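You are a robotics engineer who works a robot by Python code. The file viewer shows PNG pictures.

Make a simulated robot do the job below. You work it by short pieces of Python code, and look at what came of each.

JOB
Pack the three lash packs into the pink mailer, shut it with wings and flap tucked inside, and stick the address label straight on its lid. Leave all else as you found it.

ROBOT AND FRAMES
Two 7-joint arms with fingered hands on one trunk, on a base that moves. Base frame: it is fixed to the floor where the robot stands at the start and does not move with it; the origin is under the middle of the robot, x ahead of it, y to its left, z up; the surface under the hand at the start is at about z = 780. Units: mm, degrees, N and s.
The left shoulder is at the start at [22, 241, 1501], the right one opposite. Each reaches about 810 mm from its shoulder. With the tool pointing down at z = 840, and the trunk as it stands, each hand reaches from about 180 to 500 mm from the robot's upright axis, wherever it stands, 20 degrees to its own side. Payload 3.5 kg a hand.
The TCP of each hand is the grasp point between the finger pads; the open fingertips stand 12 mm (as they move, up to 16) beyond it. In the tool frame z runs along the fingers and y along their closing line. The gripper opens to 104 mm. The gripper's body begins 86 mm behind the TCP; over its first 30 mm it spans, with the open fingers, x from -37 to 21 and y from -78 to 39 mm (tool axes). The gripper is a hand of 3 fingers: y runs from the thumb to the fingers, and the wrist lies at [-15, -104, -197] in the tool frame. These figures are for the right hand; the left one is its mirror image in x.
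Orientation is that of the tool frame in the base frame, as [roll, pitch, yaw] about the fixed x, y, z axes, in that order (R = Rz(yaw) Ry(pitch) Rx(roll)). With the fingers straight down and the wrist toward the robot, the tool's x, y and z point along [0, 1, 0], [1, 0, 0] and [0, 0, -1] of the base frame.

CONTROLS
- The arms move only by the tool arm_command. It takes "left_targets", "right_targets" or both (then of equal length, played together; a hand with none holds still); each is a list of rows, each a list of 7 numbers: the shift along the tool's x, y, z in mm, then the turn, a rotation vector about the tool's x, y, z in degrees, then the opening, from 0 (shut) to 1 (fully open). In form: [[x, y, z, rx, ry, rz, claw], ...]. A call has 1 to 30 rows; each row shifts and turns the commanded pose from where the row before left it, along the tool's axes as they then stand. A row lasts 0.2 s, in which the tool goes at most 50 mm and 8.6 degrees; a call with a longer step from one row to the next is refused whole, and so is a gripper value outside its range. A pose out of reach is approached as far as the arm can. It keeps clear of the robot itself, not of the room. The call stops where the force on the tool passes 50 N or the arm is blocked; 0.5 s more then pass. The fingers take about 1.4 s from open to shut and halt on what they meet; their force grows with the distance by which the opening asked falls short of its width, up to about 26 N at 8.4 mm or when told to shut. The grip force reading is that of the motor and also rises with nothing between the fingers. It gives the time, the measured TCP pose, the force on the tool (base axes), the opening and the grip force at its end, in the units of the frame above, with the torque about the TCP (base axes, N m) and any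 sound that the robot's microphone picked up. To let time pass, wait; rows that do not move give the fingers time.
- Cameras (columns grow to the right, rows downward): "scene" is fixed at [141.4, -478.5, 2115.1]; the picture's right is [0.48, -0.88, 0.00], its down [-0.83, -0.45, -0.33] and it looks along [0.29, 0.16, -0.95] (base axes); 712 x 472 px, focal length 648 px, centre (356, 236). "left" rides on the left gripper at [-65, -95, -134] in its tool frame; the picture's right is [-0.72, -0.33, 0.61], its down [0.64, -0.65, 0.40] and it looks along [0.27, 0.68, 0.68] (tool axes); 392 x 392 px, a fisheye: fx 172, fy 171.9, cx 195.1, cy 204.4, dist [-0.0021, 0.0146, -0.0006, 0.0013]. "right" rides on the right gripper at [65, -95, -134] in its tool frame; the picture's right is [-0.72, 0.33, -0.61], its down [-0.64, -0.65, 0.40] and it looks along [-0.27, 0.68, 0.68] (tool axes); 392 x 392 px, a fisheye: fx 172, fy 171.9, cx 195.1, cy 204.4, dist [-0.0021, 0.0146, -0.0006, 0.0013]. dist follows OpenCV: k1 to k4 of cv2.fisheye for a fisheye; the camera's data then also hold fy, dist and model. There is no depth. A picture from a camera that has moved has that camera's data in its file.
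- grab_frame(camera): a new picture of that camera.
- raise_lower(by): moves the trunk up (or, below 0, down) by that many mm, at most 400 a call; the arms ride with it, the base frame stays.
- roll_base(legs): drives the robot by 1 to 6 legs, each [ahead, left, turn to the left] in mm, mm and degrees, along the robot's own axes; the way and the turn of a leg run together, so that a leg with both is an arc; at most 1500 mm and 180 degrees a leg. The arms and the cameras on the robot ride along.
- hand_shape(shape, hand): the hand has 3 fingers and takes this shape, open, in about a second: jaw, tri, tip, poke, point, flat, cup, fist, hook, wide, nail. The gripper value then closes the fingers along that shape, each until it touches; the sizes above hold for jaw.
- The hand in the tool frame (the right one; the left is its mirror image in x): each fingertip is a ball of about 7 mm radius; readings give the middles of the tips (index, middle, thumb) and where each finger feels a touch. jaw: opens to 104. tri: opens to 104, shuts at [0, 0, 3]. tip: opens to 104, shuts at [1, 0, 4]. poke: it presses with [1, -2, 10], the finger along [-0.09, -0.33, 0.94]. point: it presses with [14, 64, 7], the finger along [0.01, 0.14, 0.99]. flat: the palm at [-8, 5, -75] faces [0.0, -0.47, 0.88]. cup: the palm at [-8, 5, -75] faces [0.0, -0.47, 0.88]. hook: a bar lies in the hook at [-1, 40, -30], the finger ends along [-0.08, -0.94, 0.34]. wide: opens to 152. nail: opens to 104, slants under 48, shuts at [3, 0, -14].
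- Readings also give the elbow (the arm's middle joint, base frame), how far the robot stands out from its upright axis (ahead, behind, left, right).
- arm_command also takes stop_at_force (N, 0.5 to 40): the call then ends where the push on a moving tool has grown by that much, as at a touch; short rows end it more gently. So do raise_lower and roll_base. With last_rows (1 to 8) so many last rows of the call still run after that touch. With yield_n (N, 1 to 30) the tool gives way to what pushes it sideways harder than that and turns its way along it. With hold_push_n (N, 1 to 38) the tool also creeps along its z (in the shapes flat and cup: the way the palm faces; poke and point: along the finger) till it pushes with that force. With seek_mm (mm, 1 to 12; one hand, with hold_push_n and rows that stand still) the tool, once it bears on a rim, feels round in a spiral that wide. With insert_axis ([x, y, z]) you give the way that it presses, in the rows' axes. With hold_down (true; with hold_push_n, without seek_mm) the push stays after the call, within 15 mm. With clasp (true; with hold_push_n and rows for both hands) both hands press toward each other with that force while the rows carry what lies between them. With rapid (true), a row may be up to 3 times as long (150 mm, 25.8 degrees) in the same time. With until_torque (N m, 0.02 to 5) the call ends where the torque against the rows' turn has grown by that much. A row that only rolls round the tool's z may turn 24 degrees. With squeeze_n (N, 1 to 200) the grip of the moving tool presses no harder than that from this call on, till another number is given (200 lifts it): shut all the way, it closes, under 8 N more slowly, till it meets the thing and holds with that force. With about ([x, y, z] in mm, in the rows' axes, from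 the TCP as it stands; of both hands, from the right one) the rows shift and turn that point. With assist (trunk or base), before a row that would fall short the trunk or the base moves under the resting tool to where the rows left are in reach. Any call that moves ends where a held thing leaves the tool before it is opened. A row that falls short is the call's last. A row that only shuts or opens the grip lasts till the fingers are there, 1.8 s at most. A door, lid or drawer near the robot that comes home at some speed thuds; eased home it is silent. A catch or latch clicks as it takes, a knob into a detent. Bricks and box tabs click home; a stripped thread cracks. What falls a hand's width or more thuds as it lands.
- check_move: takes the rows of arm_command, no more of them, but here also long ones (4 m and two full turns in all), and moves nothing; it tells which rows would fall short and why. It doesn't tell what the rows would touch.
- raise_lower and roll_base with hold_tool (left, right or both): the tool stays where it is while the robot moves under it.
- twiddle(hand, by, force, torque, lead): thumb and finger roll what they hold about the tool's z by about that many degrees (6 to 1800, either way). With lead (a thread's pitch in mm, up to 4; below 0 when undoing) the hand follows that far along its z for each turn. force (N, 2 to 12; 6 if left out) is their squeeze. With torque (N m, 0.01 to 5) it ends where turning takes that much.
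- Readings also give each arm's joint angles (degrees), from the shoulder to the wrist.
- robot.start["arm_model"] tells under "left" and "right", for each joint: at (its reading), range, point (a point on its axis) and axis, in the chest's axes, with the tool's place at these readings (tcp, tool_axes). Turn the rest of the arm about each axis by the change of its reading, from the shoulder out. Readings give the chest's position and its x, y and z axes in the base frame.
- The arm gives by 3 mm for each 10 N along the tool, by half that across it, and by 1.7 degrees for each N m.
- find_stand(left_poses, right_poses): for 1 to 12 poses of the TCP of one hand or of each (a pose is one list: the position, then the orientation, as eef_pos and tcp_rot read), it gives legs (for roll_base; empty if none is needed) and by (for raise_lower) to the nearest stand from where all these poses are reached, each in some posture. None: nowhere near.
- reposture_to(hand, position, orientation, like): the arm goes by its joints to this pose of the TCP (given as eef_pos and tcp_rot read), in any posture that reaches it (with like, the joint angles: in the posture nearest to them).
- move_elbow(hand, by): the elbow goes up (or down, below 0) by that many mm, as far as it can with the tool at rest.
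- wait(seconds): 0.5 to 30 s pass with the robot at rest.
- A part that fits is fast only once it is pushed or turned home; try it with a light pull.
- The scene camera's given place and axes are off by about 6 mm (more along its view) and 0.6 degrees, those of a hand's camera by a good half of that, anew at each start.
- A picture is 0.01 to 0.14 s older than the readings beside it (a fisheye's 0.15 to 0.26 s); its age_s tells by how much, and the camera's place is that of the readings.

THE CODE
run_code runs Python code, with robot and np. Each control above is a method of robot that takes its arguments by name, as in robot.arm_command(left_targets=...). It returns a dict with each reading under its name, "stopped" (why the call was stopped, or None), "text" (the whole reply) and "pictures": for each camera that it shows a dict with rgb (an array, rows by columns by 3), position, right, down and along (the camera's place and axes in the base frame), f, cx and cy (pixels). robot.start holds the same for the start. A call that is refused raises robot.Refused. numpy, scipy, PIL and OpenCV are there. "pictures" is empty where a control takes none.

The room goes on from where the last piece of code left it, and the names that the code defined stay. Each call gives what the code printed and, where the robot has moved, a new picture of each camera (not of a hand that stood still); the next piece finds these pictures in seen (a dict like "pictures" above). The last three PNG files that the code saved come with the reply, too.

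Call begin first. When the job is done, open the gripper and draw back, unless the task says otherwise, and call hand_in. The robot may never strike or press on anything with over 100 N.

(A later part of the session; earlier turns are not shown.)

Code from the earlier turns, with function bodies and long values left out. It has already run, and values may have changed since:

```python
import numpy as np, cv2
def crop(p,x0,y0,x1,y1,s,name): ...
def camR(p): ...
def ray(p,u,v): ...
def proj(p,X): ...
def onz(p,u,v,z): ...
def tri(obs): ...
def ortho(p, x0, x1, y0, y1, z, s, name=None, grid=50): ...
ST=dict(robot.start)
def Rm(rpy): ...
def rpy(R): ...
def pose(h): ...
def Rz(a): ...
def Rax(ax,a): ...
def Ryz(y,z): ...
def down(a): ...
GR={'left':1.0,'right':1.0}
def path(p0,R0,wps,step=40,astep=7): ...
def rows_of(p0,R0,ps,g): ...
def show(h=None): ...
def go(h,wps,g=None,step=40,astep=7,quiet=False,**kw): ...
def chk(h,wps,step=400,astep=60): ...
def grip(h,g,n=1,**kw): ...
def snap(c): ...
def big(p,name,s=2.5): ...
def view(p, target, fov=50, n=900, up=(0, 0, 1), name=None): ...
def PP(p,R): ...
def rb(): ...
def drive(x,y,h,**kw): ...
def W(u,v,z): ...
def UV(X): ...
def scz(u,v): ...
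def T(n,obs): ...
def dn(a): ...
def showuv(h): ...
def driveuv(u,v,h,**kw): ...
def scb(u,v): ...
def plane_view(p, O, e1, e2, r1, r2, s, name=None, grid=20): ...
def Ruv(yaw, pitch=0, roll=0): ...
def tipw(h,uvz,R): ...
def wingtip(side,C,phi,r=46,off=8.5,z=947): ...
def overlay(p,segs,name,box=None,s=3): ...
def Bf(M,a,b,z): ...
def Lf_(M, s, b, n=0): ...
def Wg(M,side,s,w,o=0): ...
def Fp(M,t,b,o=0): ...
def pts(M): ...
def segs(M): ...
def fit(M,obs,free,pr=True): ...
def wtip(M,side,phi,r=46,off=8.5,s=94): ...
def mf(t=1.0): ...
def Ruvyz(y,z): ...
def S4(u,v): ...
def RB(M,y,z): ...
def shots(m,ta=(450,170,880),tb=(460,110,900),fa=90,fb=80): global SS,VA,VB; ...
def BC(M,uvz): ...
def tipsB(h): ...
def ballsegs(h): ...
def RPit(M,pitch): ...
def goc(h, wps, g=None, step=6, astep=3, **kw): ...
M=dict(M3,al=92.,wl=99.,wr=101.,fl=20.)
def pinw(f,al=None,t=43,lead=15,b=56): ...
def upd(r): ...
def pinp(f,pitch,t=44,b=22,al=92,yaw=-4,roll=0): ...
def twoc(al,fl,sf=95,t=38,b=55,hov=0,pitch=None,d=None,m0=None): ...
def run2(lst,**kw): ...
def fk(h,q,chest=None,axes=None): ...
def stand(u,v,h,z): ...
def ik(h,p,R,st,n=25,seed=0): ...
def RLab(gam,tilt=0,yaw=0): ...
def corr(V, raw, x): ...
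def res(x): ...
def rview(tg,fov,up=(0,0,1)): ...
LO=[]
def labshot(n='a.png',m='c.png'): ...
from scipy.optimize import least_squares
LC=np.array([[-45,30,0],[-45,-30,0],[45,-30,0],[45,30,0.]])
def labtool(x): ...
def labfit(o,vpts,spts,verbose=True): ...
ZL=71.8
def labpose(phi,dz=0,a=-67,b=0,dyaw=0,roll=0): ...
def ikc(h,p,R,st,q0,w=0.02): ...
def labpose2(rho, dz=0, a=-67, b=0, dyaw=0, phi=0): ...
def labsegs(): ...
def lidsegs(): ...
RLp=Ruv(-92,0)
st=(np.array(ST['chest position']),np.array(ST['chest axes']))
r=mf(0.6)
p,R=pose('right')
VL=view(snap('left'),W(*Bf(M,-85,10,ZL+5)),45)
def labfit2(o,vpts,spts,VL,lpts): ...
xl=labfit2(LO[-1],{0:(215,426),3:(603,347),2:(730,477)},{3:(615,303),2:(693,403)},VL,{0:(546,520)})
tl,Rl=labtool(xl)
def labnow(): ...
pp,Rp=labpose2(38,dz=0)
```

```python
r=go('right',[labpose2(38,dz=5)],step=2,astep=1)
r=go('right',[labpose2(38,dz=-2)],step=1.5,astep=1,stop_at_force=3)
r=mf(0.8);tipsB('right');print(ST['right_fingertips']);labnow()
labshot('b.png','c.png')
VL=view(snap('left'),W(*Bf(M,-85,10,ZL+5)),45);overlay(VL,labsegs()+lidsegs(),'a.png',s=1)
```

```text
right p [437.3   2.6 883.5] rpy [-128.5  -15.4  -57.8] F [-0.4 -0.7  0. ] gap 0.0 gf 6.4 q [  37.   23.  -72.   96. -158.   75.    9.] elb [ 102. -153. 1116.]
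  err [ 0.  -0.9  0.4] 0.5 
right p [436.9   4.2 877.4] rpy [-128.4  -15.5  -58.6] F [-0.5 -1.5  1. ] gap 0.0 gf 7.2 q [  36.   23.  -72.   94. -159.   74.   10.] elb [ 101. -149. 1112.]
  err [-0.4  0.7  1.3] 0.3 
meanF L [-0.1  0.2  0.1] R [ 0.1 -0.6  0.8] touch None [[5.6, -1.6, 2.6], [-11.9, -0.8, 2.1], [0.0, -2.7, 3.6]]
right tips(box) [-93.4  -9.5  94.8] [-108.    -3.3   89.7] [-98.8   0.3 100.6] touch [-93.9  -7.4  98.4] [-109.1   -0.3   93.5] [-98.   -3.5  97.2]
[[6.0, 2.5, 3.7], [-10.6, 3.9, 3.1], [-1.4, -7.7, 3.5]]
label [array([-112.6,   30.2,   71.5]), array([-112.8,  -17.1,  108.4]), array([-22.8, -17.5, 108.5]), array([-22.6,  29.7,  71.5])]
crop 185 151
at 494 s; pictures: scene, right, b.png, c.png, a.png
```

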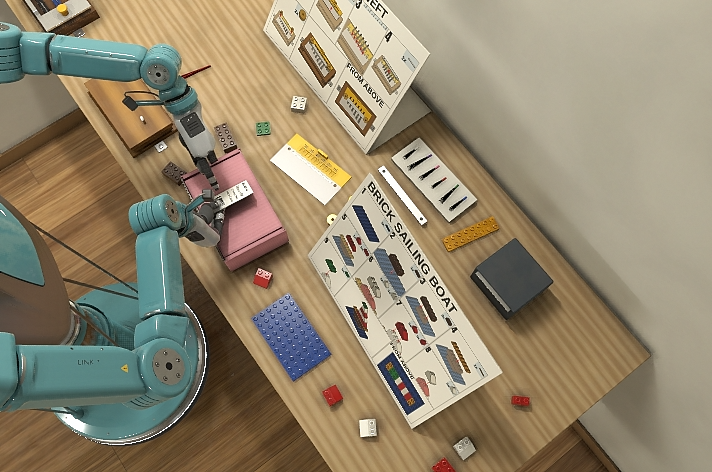

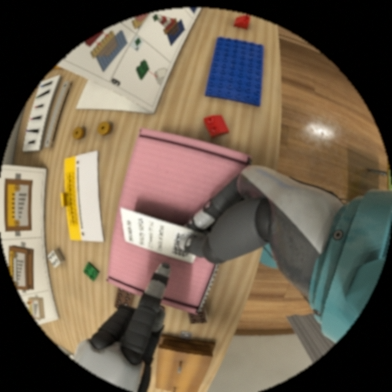

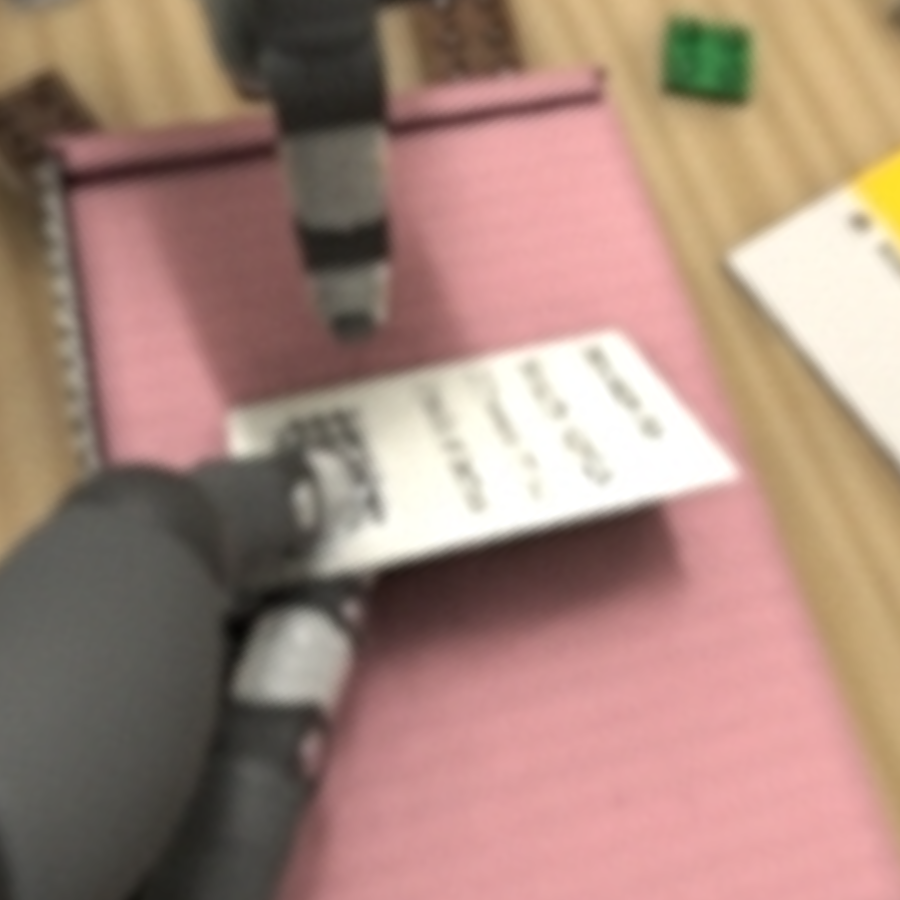

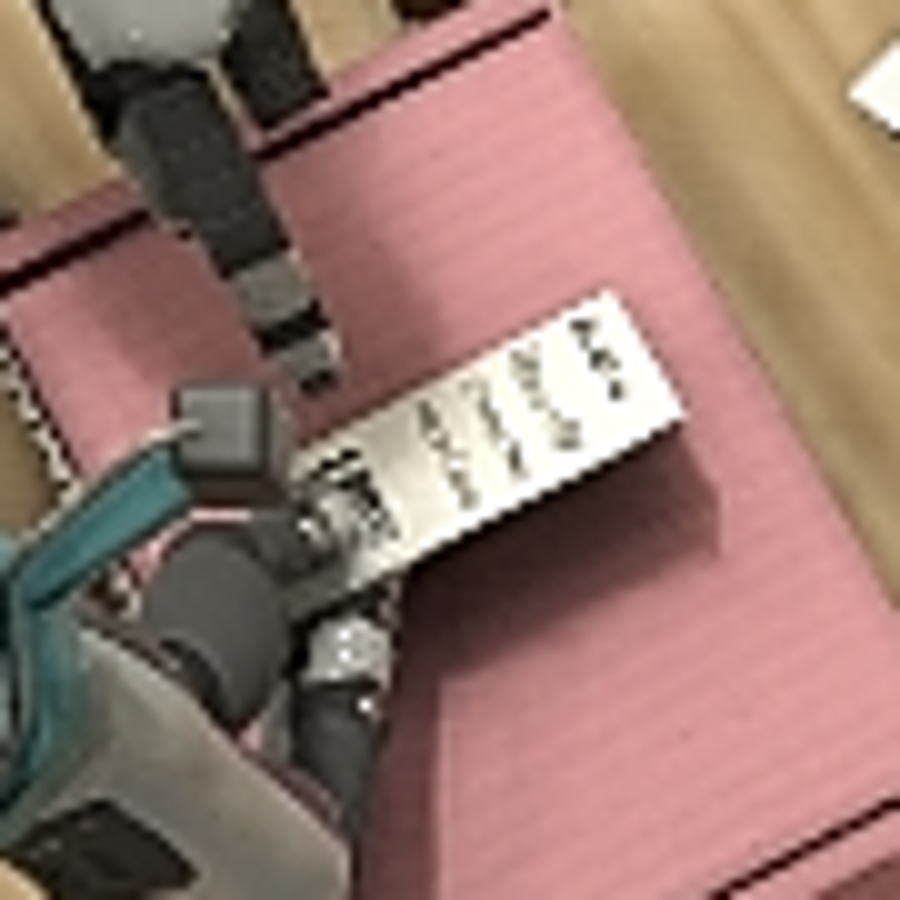

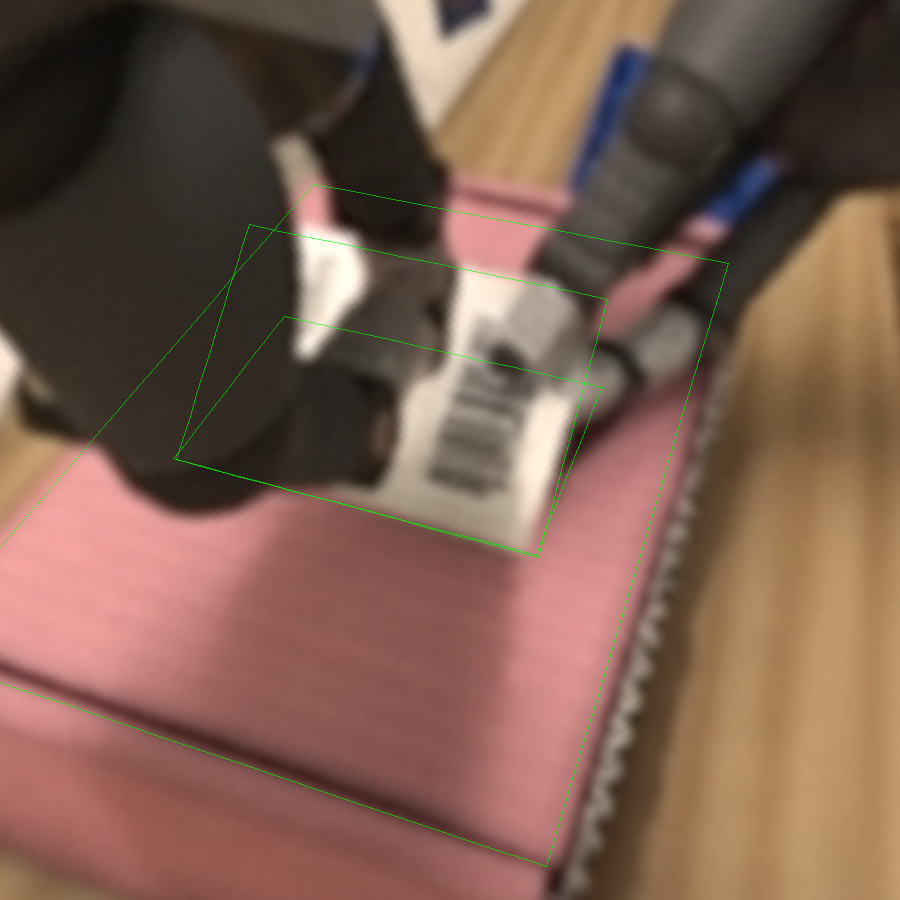

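```python
xl=labfit2(LO[-1],{0:(226,411),3:(619,329),2:(742,475)},{3:(609,288),2:(686,415)},VL,{0:(530,553)})
tl,Rl=labtool(xl);labnow()
o=LO[-1]
print('edge on lid by right cam',[BC(M,UV(onz(o['V'],*q,780+ZL+1))).round(1) for q in [(226,411),(619,329)]],'left cam',BC(M,UV(onz(VL,530,553,780+ZL+1))).round(1))
print('lid left edge',[BC(M,UV(onz(o['V'],*q,780+ZL))).round(1) for q in [(72,187),(600,100)]])
r=go('left',[tipw('left',Bf(M,-74,27,ZL+22),RLp)],step=5)
r=mf(0.5);tipsB('left')
VR=rview(Bf(M,-75,20,ZL+8),35);overlay(VR,labsegs()+lidsegs()+ballsegs('left'),'a.png',s=1)
```

```text
[-0.2 -5.8 -2.4  6.3 -7.5  1.5 -0.2  1.4] [ 0.2  0.7 -0.6 -0.5  0.1  0.8  0.1  0.   0.  -0.3 -0.8  0.5 -1.1 -0.1  0.4]
label [array([-110.2,   32. ,   72.8]), array([-112. ,  -17.4,  106.9]), array([-22.1, -18.1, 110.6]), array([-20.3,  31.3,  76.6])]
edge on lid by right cam [array([-110.2,   32.5,   72.8]), array([-18.4,  32.6,  72.8])] left cam [-110.9   30.7   72.8]
lid left edge [array([-134.6,   97.8,   71.8]), array([-1. , 97.9, 71.8])]
left p [516.   67.8 874.5] rpy [179.8  -0.1 -26.7] F [-0.2 -0.3  0. ] gap 0.0 gf 0.1 q [ 51.  10. -61.  48.  84. -60. -73.] elb [ 421.  368. 1159.]
  err [-1.  -1.   1.3] 0.4 
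meanF L [-0.2 -0.   0.1] R [ 0.3 -0.4  1.2] touch None [[6.3, -2.0, 3.3], [-11.3, -1.1, 1.8], [0.3, -2.5, 2.7]]
left tips(box) [-73.7  25.   94.4] [-56.   96.1 151.3] [-81.2  57.3 121. ] touch
at 496 s; pictures: scene, left, a.png
```

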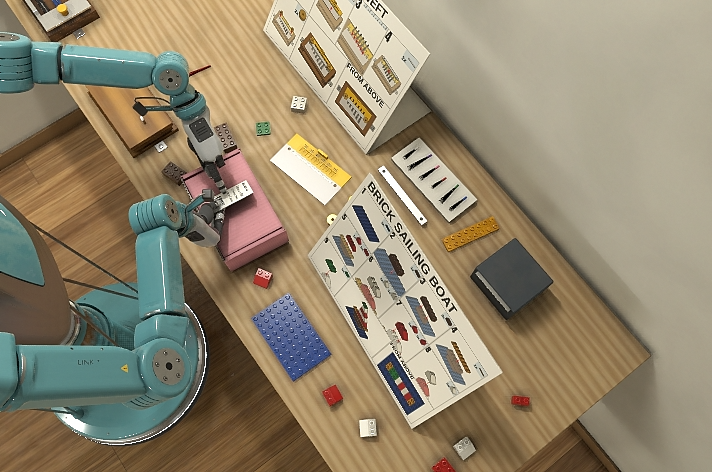

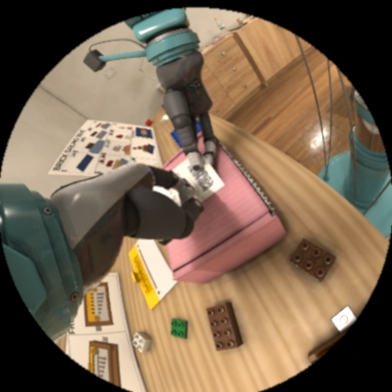

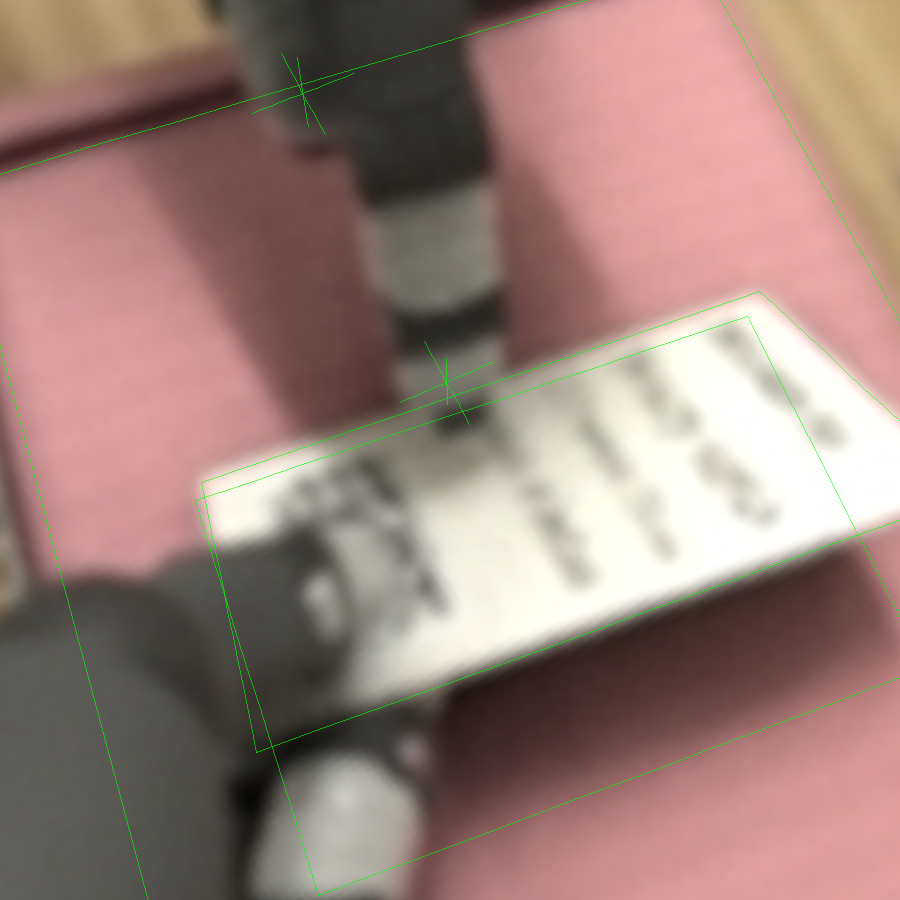

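```python
r=go('left',[tipw('left',Bf(M,-74,29.5,ZL+17),RLp)],step=2)
tipsB('left')
p,R=pose('left')
r=go('left',[(p+[0,0,-8],None)],step=1,stop_at_force=1.5)
r=mf(0.6);tipsB('left')
VR=rview(Bf(M,-75,20,ZL+8),35);overlay(VR,labsegs()+lidsegs()+ballsegs('left'),'a.png',s=1)
```

```text
left p [519.8  70.6 866.8] rpy [-179.9    0.3  -27.1] F [ 0.5 -0.1  1.6] gap 0.0 gf 0.0 q [ 51.   9. -61.  44.  85. -61. -77.] elb [ 417.  359. 1161.]
  err [ 1.5 -0.3 -1.4] 0.3 
left tips(box) [-72.2  29.   87. ] [-53.6  99.8 144. ] [-79.3  61.3 113.7] touch
STOPPED stopped in row 5 (left hand): the force on the tool changed by as much as was asked; the commanded pose now lies on the row's line, as far along as the tool got
left p [518.2  70.5 864. ] rpy [-179.9    0.3  -27.1] F [0.1 1.1 0. ] gap 96.0 gf 0.0 q [ 51.   8. -61.  43.  85. -60. -77.] elb [ 415.  359. 1160.]
  err [-1.6 -0.1  5.2] 0.0 
meanF L [-0.2  0.1  0.1] R [-0.3 -0.1  0.8] touch None [[6.0, -2.2, 3.6], [-12.6, -1.1, 2.1], [-0.1, -2.9, 4.4]]
left tips(box) [-72.8  28.4  83.7] [-54.6  98.9 141.2] [-80.3  60.5 110.9] touch
at 499 s; pictures: scene, left, a.png
```

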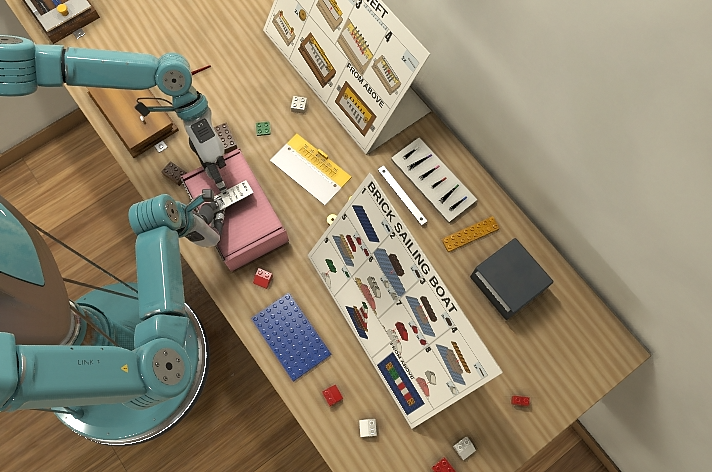

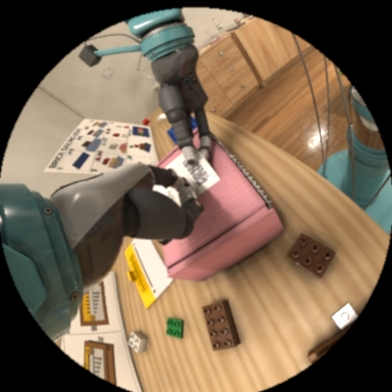

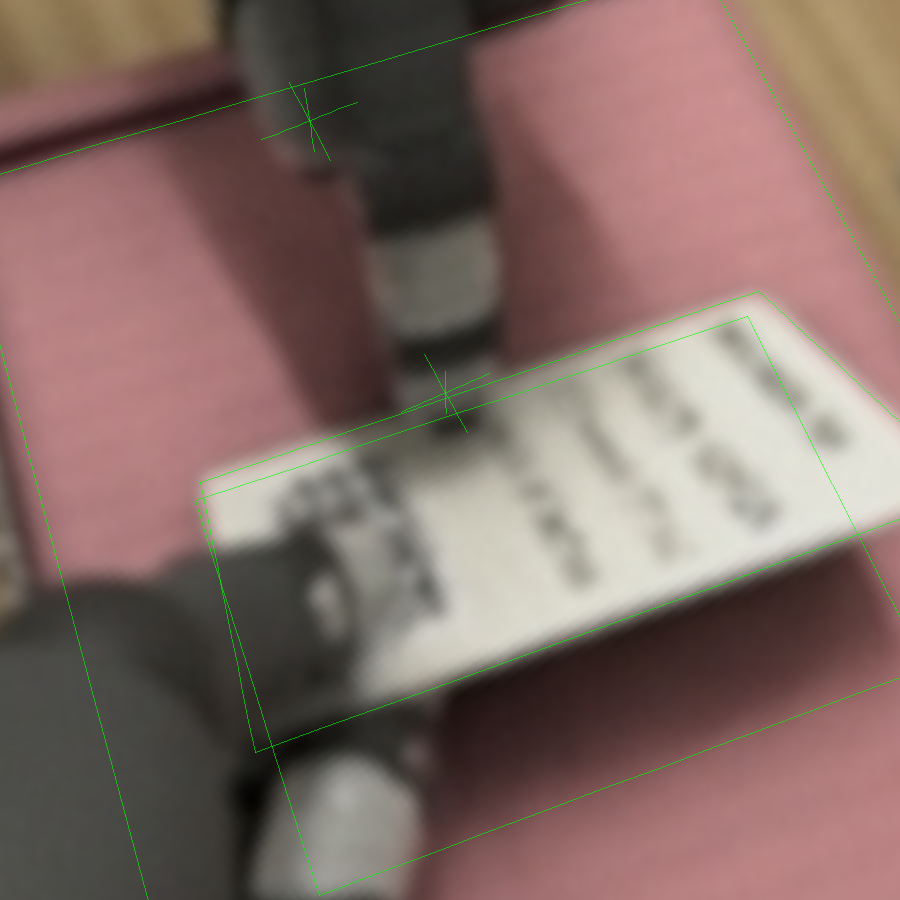

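```python
r=upd(robot.arm_command(left_targets=[[0,0,0,0,0,0,GR['left']]]*8,hold_push_n=2,hold_down=True))
print(r['text'][:1500])
r=mf(0.8);tipsB('left');tipsB('right')
VR=rview(Bf(M,-75,20,ZL+8),35);overlay(VR,labsegs()+lidsegs()+ballsegs('left'),'a.png',s=1)
```

```text
time: 501.2
left_eef_pos: [520.2, 69.3, 862.0]
left_tcp_rot: [-179.9, 0.3, -27.2]
left_wrist_force: [1.4, 1.6, 1.4]
left_mean force: [0.32, 0.55, 1.85]
left_still pressing with: 2
left_wrist_torque: [-0.03, 0.04, 0.02]
left_finger_gap: 96.0
left_grip_force: 0.1
left_shape: point
left_fingertips: [[-12.6, 60.9, -0.5], [9.5, -7.0, -57.2], [-18.5, 29.8, -26.9]]
left_touch: [[-10.2, 67.8, 6.1], -, -]
left_joint angles: [51.2, 8.2, -60.6, 42.3, 85.0, -60.4, -77.7]
left_elbow: [414.6, 354.1, 1158.8]
right_eef_pos: [436.5, 4.1, 877.6]
right_tcp_rot: [-128.4, -15.5, -58.6]
right_wrist_force: [-1.7, -0.2, 0.9]
right_mean force: [-0.25, -0.45, 0.31]
right_wrist_torque: [-0.02, 0.01, 0.02]
right_finger_gap: 0.0
right_grip_force: 7.4
right_shape: jaw
right_fingertips: [[5.8, 3.1, 4.8], [-10.6, 3.9, 3.1], [0.0, -7.9, 2.8]]
right_touch: [[6.2, -2.6, 2.7], [-12.3, -1.4, 2.2], [0.1, -2.5, 4.4]]
right_joint angles: [36.1, 22.7, -71.9, 94.5, -158.7, 73.8, 9.5]
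right_elbow: [100.7, -149.3, 1112.2]
left joints allow a turn about the tool's z of: [10.0, -140.0]
trunk travel left (down, up): [-443.0, 311.0]
robot x, y, heading: [57.3, 236.5, -25.2]
stands out: [554.0, 240.0, 335.0, 400.0]
chest position: [71.9, 231.5, 1347.6]
chest axes: [[0.9041, -0.4254, -0.0418], [0.4257, 0.9048, -0.0001], [0.0378, -0.0177, 0.9991]]
meanF L [-0.1  1.8  1. ] R [-0.5 -0.6  0.8] touch [[-9.8, 69.2, 5.2], None, None] [[6.0, -2.1, 2.6], [-12.1, -1.6, 2.1], [-0.3, -2.1, 4.1]]
left tips(box) [-72.2  27.9  82.5] [-52.4  99.  139.4] [-78.1  60.4 109.3] touch [-67.1  21.6  77.2] None None
right tips(box) [-93.3  -9.4  93.8] [-108.2   -3.6   89.9] [-98.1  -0.9 101.8] touch [-93.7  -7.5  99.1] [-109.4    0.    94.2] [-98.3  -3.7  96.6]
at 502 s; pictures: scene, left, a.png
```

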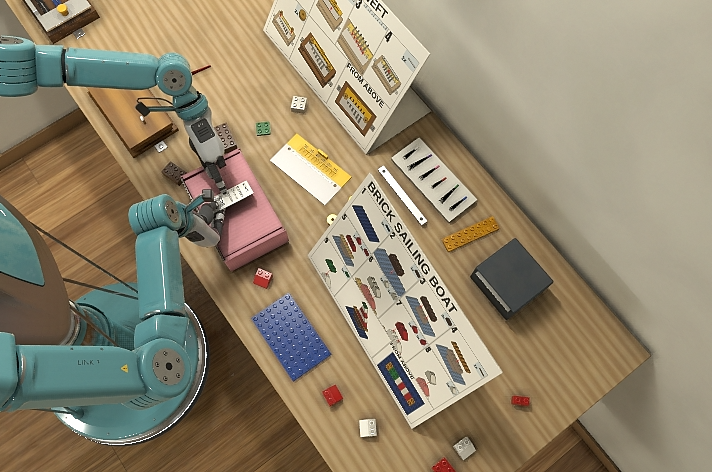

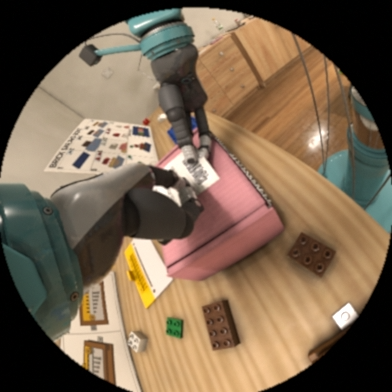

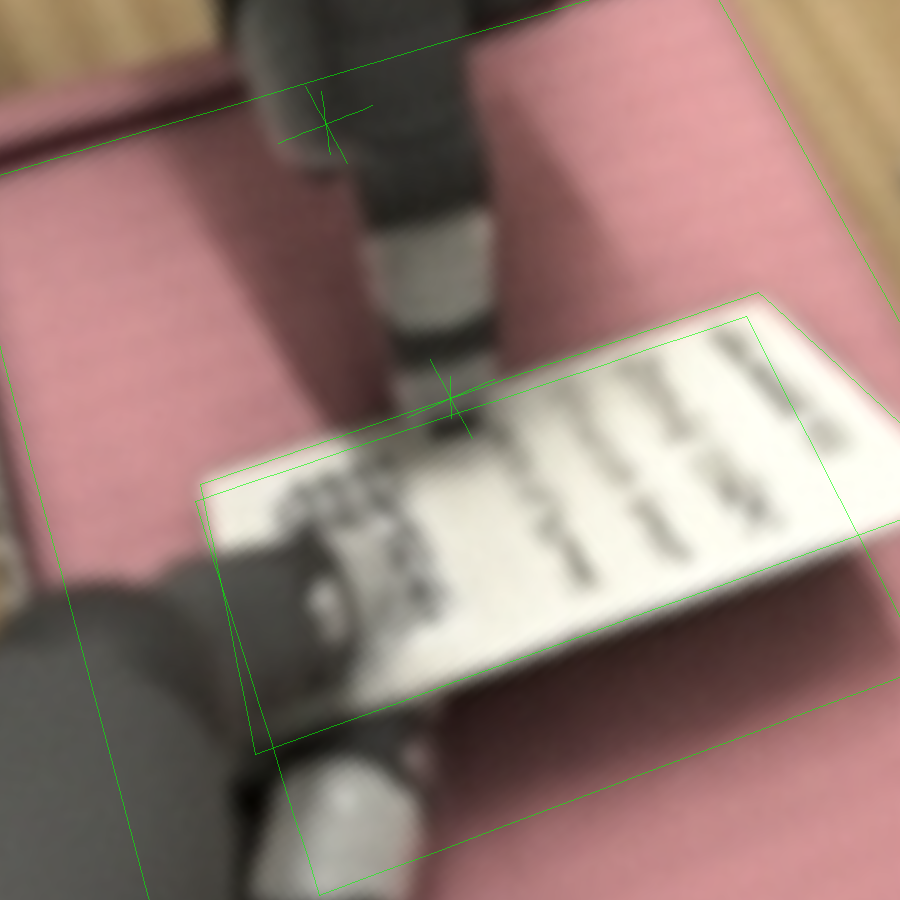

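```python
GR['right']=0.07
r=upd(robot.arm_command(right_targets=[[0,0,0,0,0,0,0.07]]*4))
print(r['stopped'],[l for l in r['text'].split('\n') if 'pressing' in l or 'sound' in l])
r=mf(1.0);tipsB('left');tipsB('right');print(ST['right_fingertips'],ST['right_finger_gap'])
VR=rview(Bf(M,-70,5,ZL+10),48);overlay(VR,lidsegs()+ballsegs('left'),'a.png',s=1)
VL=view(snap('left'),W(*Bf(M,-85,10,ZL+5)),45);overlay(VL,lidsegs(),'b.png',s=1)
```

```text
None ['left_still pressing with: 2']
meanF L [0.  0.6 2.2] R [ 0.  -0.3 -0.3] touch [[-10.2, 68.7, 4.5], None, None] [None, [-11.5, 2.9, 2.3], None]
left tips(box) [-73.2  28.6  81.1] [-53.5  99.5 138.5] [-79.2  60.9 108.5] touch [-68.7  22.5  77.2] None None
right tips(box) [-94.1 -13.1  88.8] [-109.4   -7.2   85.1] [-99.    1.8 103.6] touch None [-109.2   -2.9   90.6] None
[[5.5, 9.3, 4.8], [-11.2, 9.8, 2.8], [-1.4, -11.0, 2.5]] 4.1
at 505 s; pictures: scene, right, a.png, b.png
```

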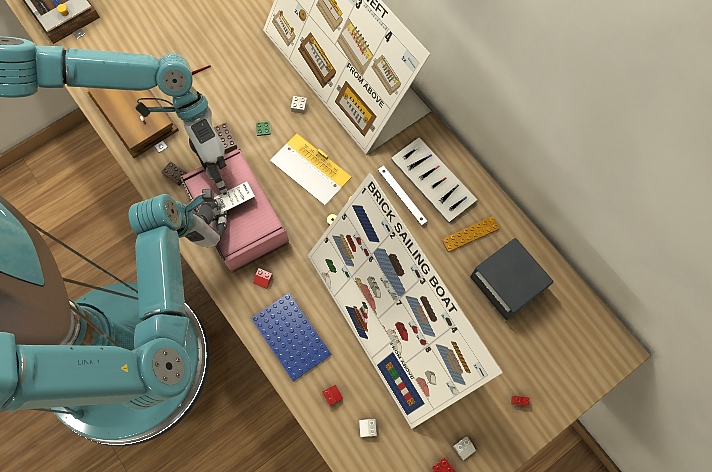

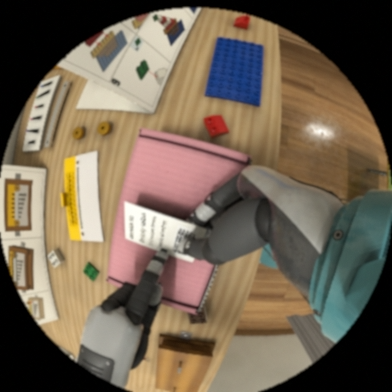

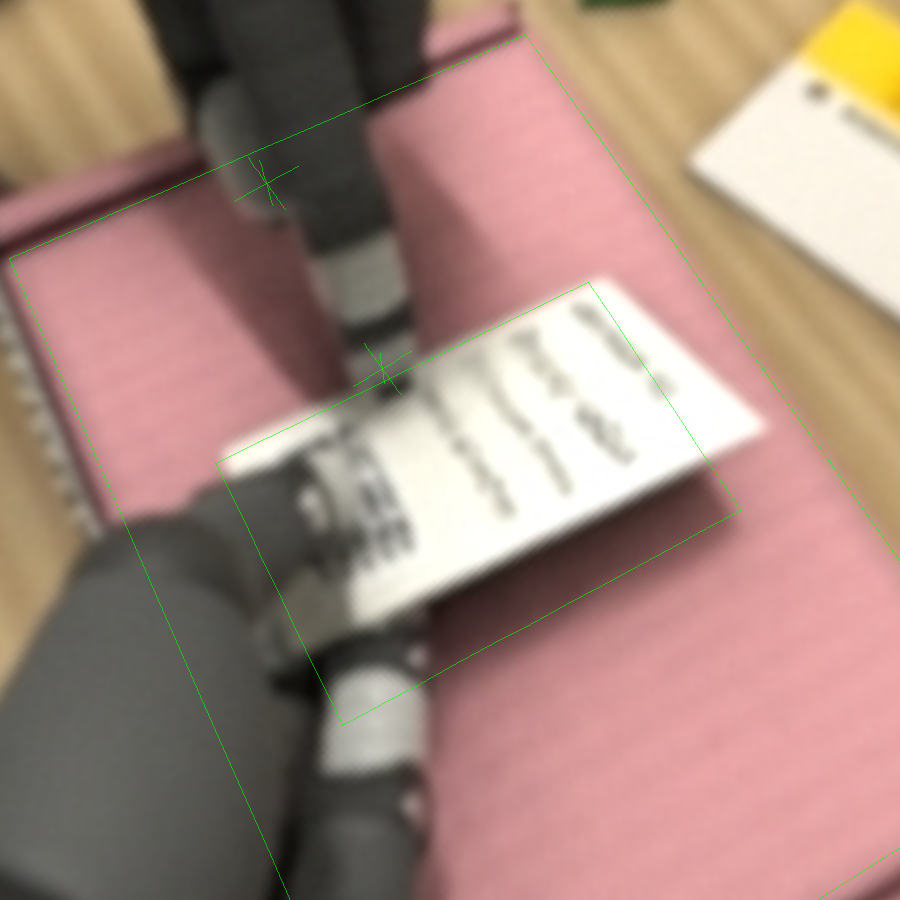

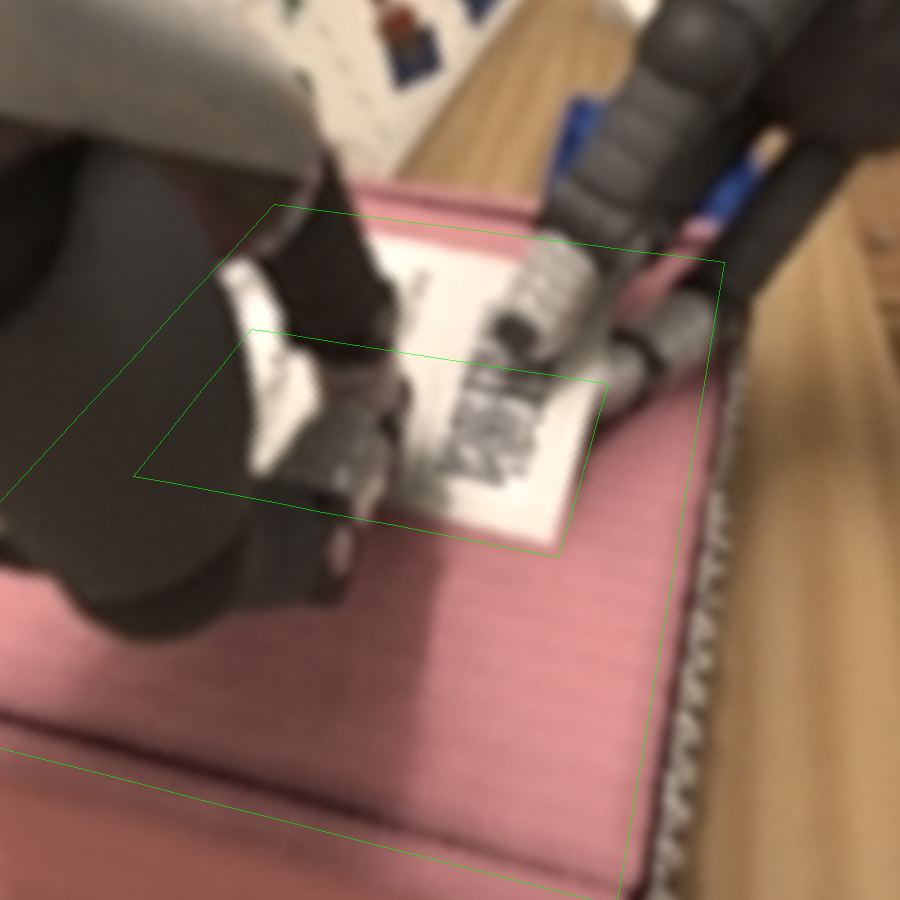

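```python
p,R=pose('right');dW=W(*(Rz(M['yaw'])@np.array([-0.47,-0.88,0.05])))
r=go('right',[(p+14*dW,None)],step=1.5)
r=mf(0.8);tipsB('left');tipsB('right')
VR=rview(Bf(M,-70,5,ZL+10),48);overlay(VR,lidsegs()+ballsegs('left'),'a.png',s=1)
VL=view(snap('left'),W(*Bf(M,-85,10,ZL+5)),45);overlay(VL,lidsegs(),'b.png',s=1)
S=snap('scene');crop(S,185,151,275,241,10,'c.png')
```

```text
right p [424.   -3.7 877.6] rpy [-128.5  -15.5  -58.4] F [-0.2  0.1 -0.6] gap 7.4 gf 0.1 q [  35.   25.  -72.   97. -159.   74.   10.] elb [  93. -157. 1113.]
  err [-0.6 -0.5 -0.3] 0.0 
meanF L [0.3 0.6 2.2] R [-0.  -0.4 -0.3] touch [[-10.2, 69.4, 5.4], None, None] None
left tips(box) [-72.9  28.9  81.7] [-53.4  99.  138.3] [-79.2  60.4 108.3] touch [-68.7  21.2  76.1] None None
right tips(box) [-101.2  -27.4   88.7] [-115.   -19.5   83.6] [-105.3  -12.   103.6] touch
at 508 s; pictures: scene, right, a.png, b.png, c.png
```

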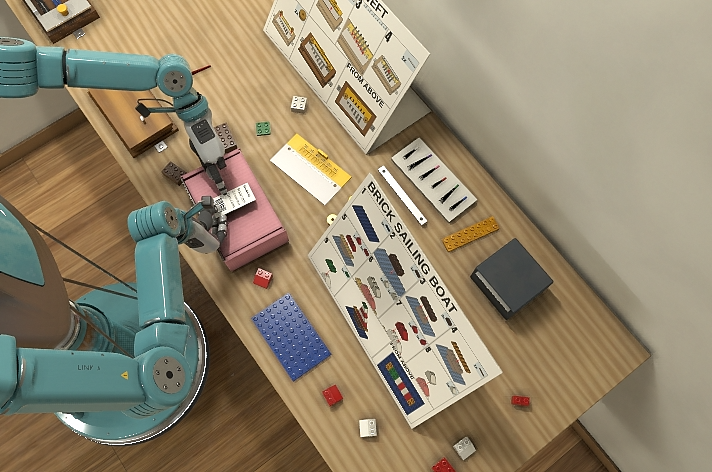

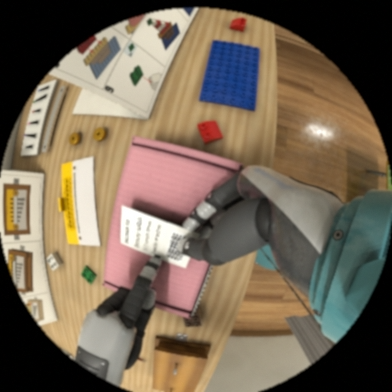

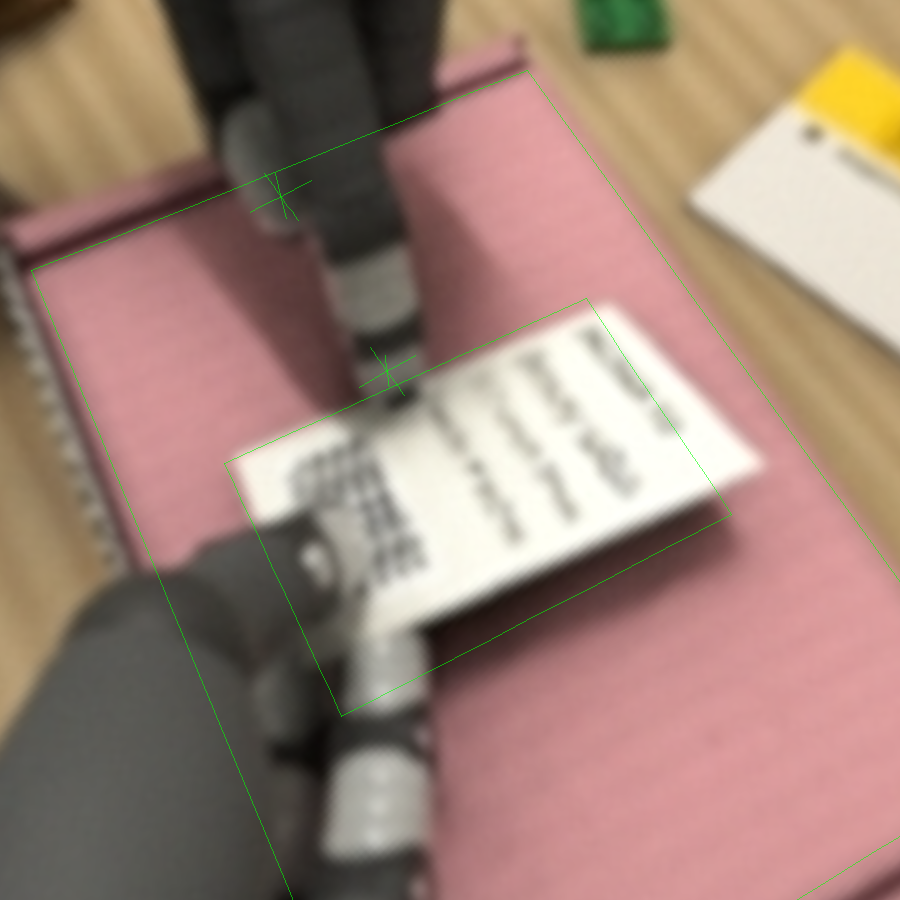

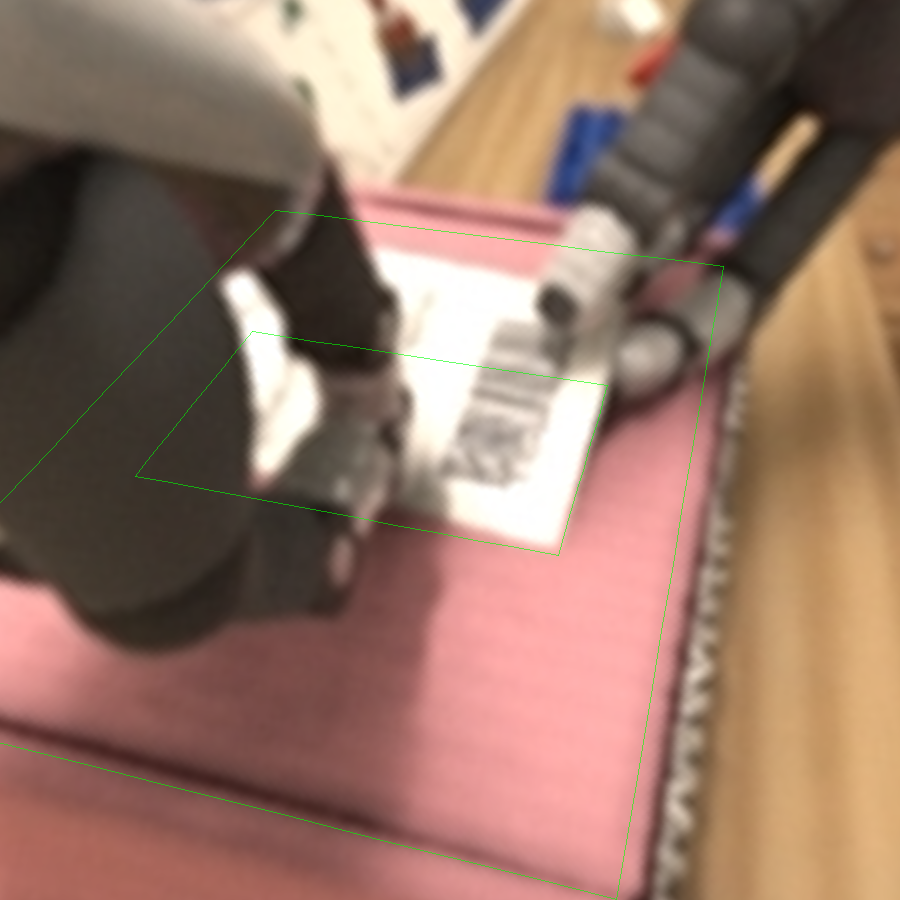

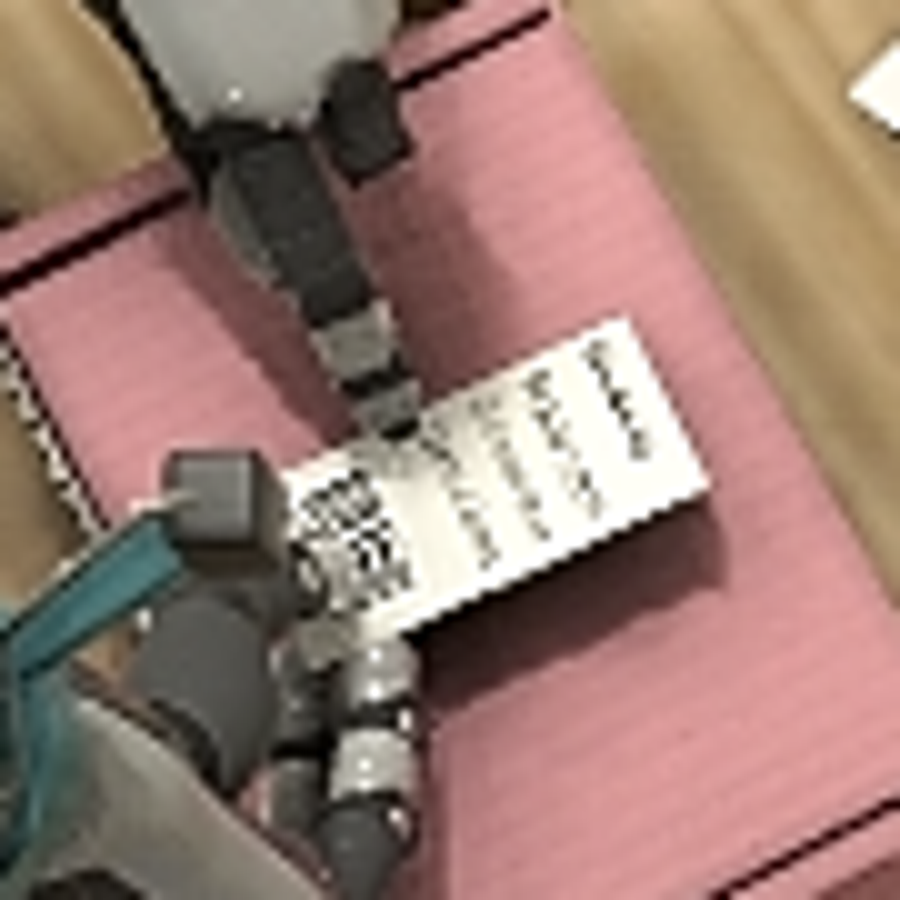

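```python
print('edge',[BC(M,UV(onz(VR,*q,780+ZL+1))).round(1) for q in [(230,456),(610,300)]],'lid',[BC(M,UV(onz(VR,*q,780+ZL))).round(1) for q in [(25,272),(524,66)]])
p,R=pose('right');dW=W(*(Rz(M['yaw'])@np.array([-0.2,-0.98,0.0])))
r=go('right',[(p+16*dW,None)],step=1.2)
r=go('right',[(p+40*dW+[0,0,12],None)],step=4)
r=mf(1.0);tipsB('left');tipsB('right')
VR=rview(Bf(M,-70,5,ZL),48);overlay(VR,lidsegs()+ballsegs('left'),'a.png',s=1)
VL=view(snap('left'),W(*Bf(M,-85,10,ZL+5)),45);overlay(VL,lidsegs(),'b.png',s=1)
S=snap('scene');crop(S,185,151,275,241,10,'c.png')
```

```text
edge [array([-110.2,   30.5,   72.8]), array([-17.7,  26.4,  72.8])] lid [array([-134.9,   97.2,   71.8]), array([-0.1, 98.5, 71.8])]
right p [413.6 -14.5 876.6] rpy [-128.5  -15.4  -58.4] F [ 0.1  0.1 -0.3] gap 7.8 gf 0.2 q [  34.   28.  -72.   99. -159.   73.   10.] elb [  76. -166. 1116.]
  err [ 0.3  0.8 -1.1] 0.1 
right p [398.3 -33.2 891.6] rpy [-128.5  -15.4  -58.4] F [-0.3  0.  -0.2] gap 7.8 gf 0.0 q [  34.   33.  -71.  105. -157.   74.   10.] elb [  65. -186. 1125.]
  err [ 1.1 -0.1  1.9] 0.0 
meanF L [0.1 0.8 1.4] R [-0.1  0.1 -0.2] touch [[-14.0, 64.1, 4.2], None, None] None
left tips(box) [-72.3  26.7  77.7] [-52.8  98.2 134.3] [-78.7  59.8 104. ] touch [-72.3  25.9  72.9] None None
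right tips(box) [-108.   -66.1  102.5] [-121.9  -58.2   97.4] [-112.1  -50.7  117.4] touch
at 514 s; pictures: scene, right, left, a.png, b.png, c.png
```

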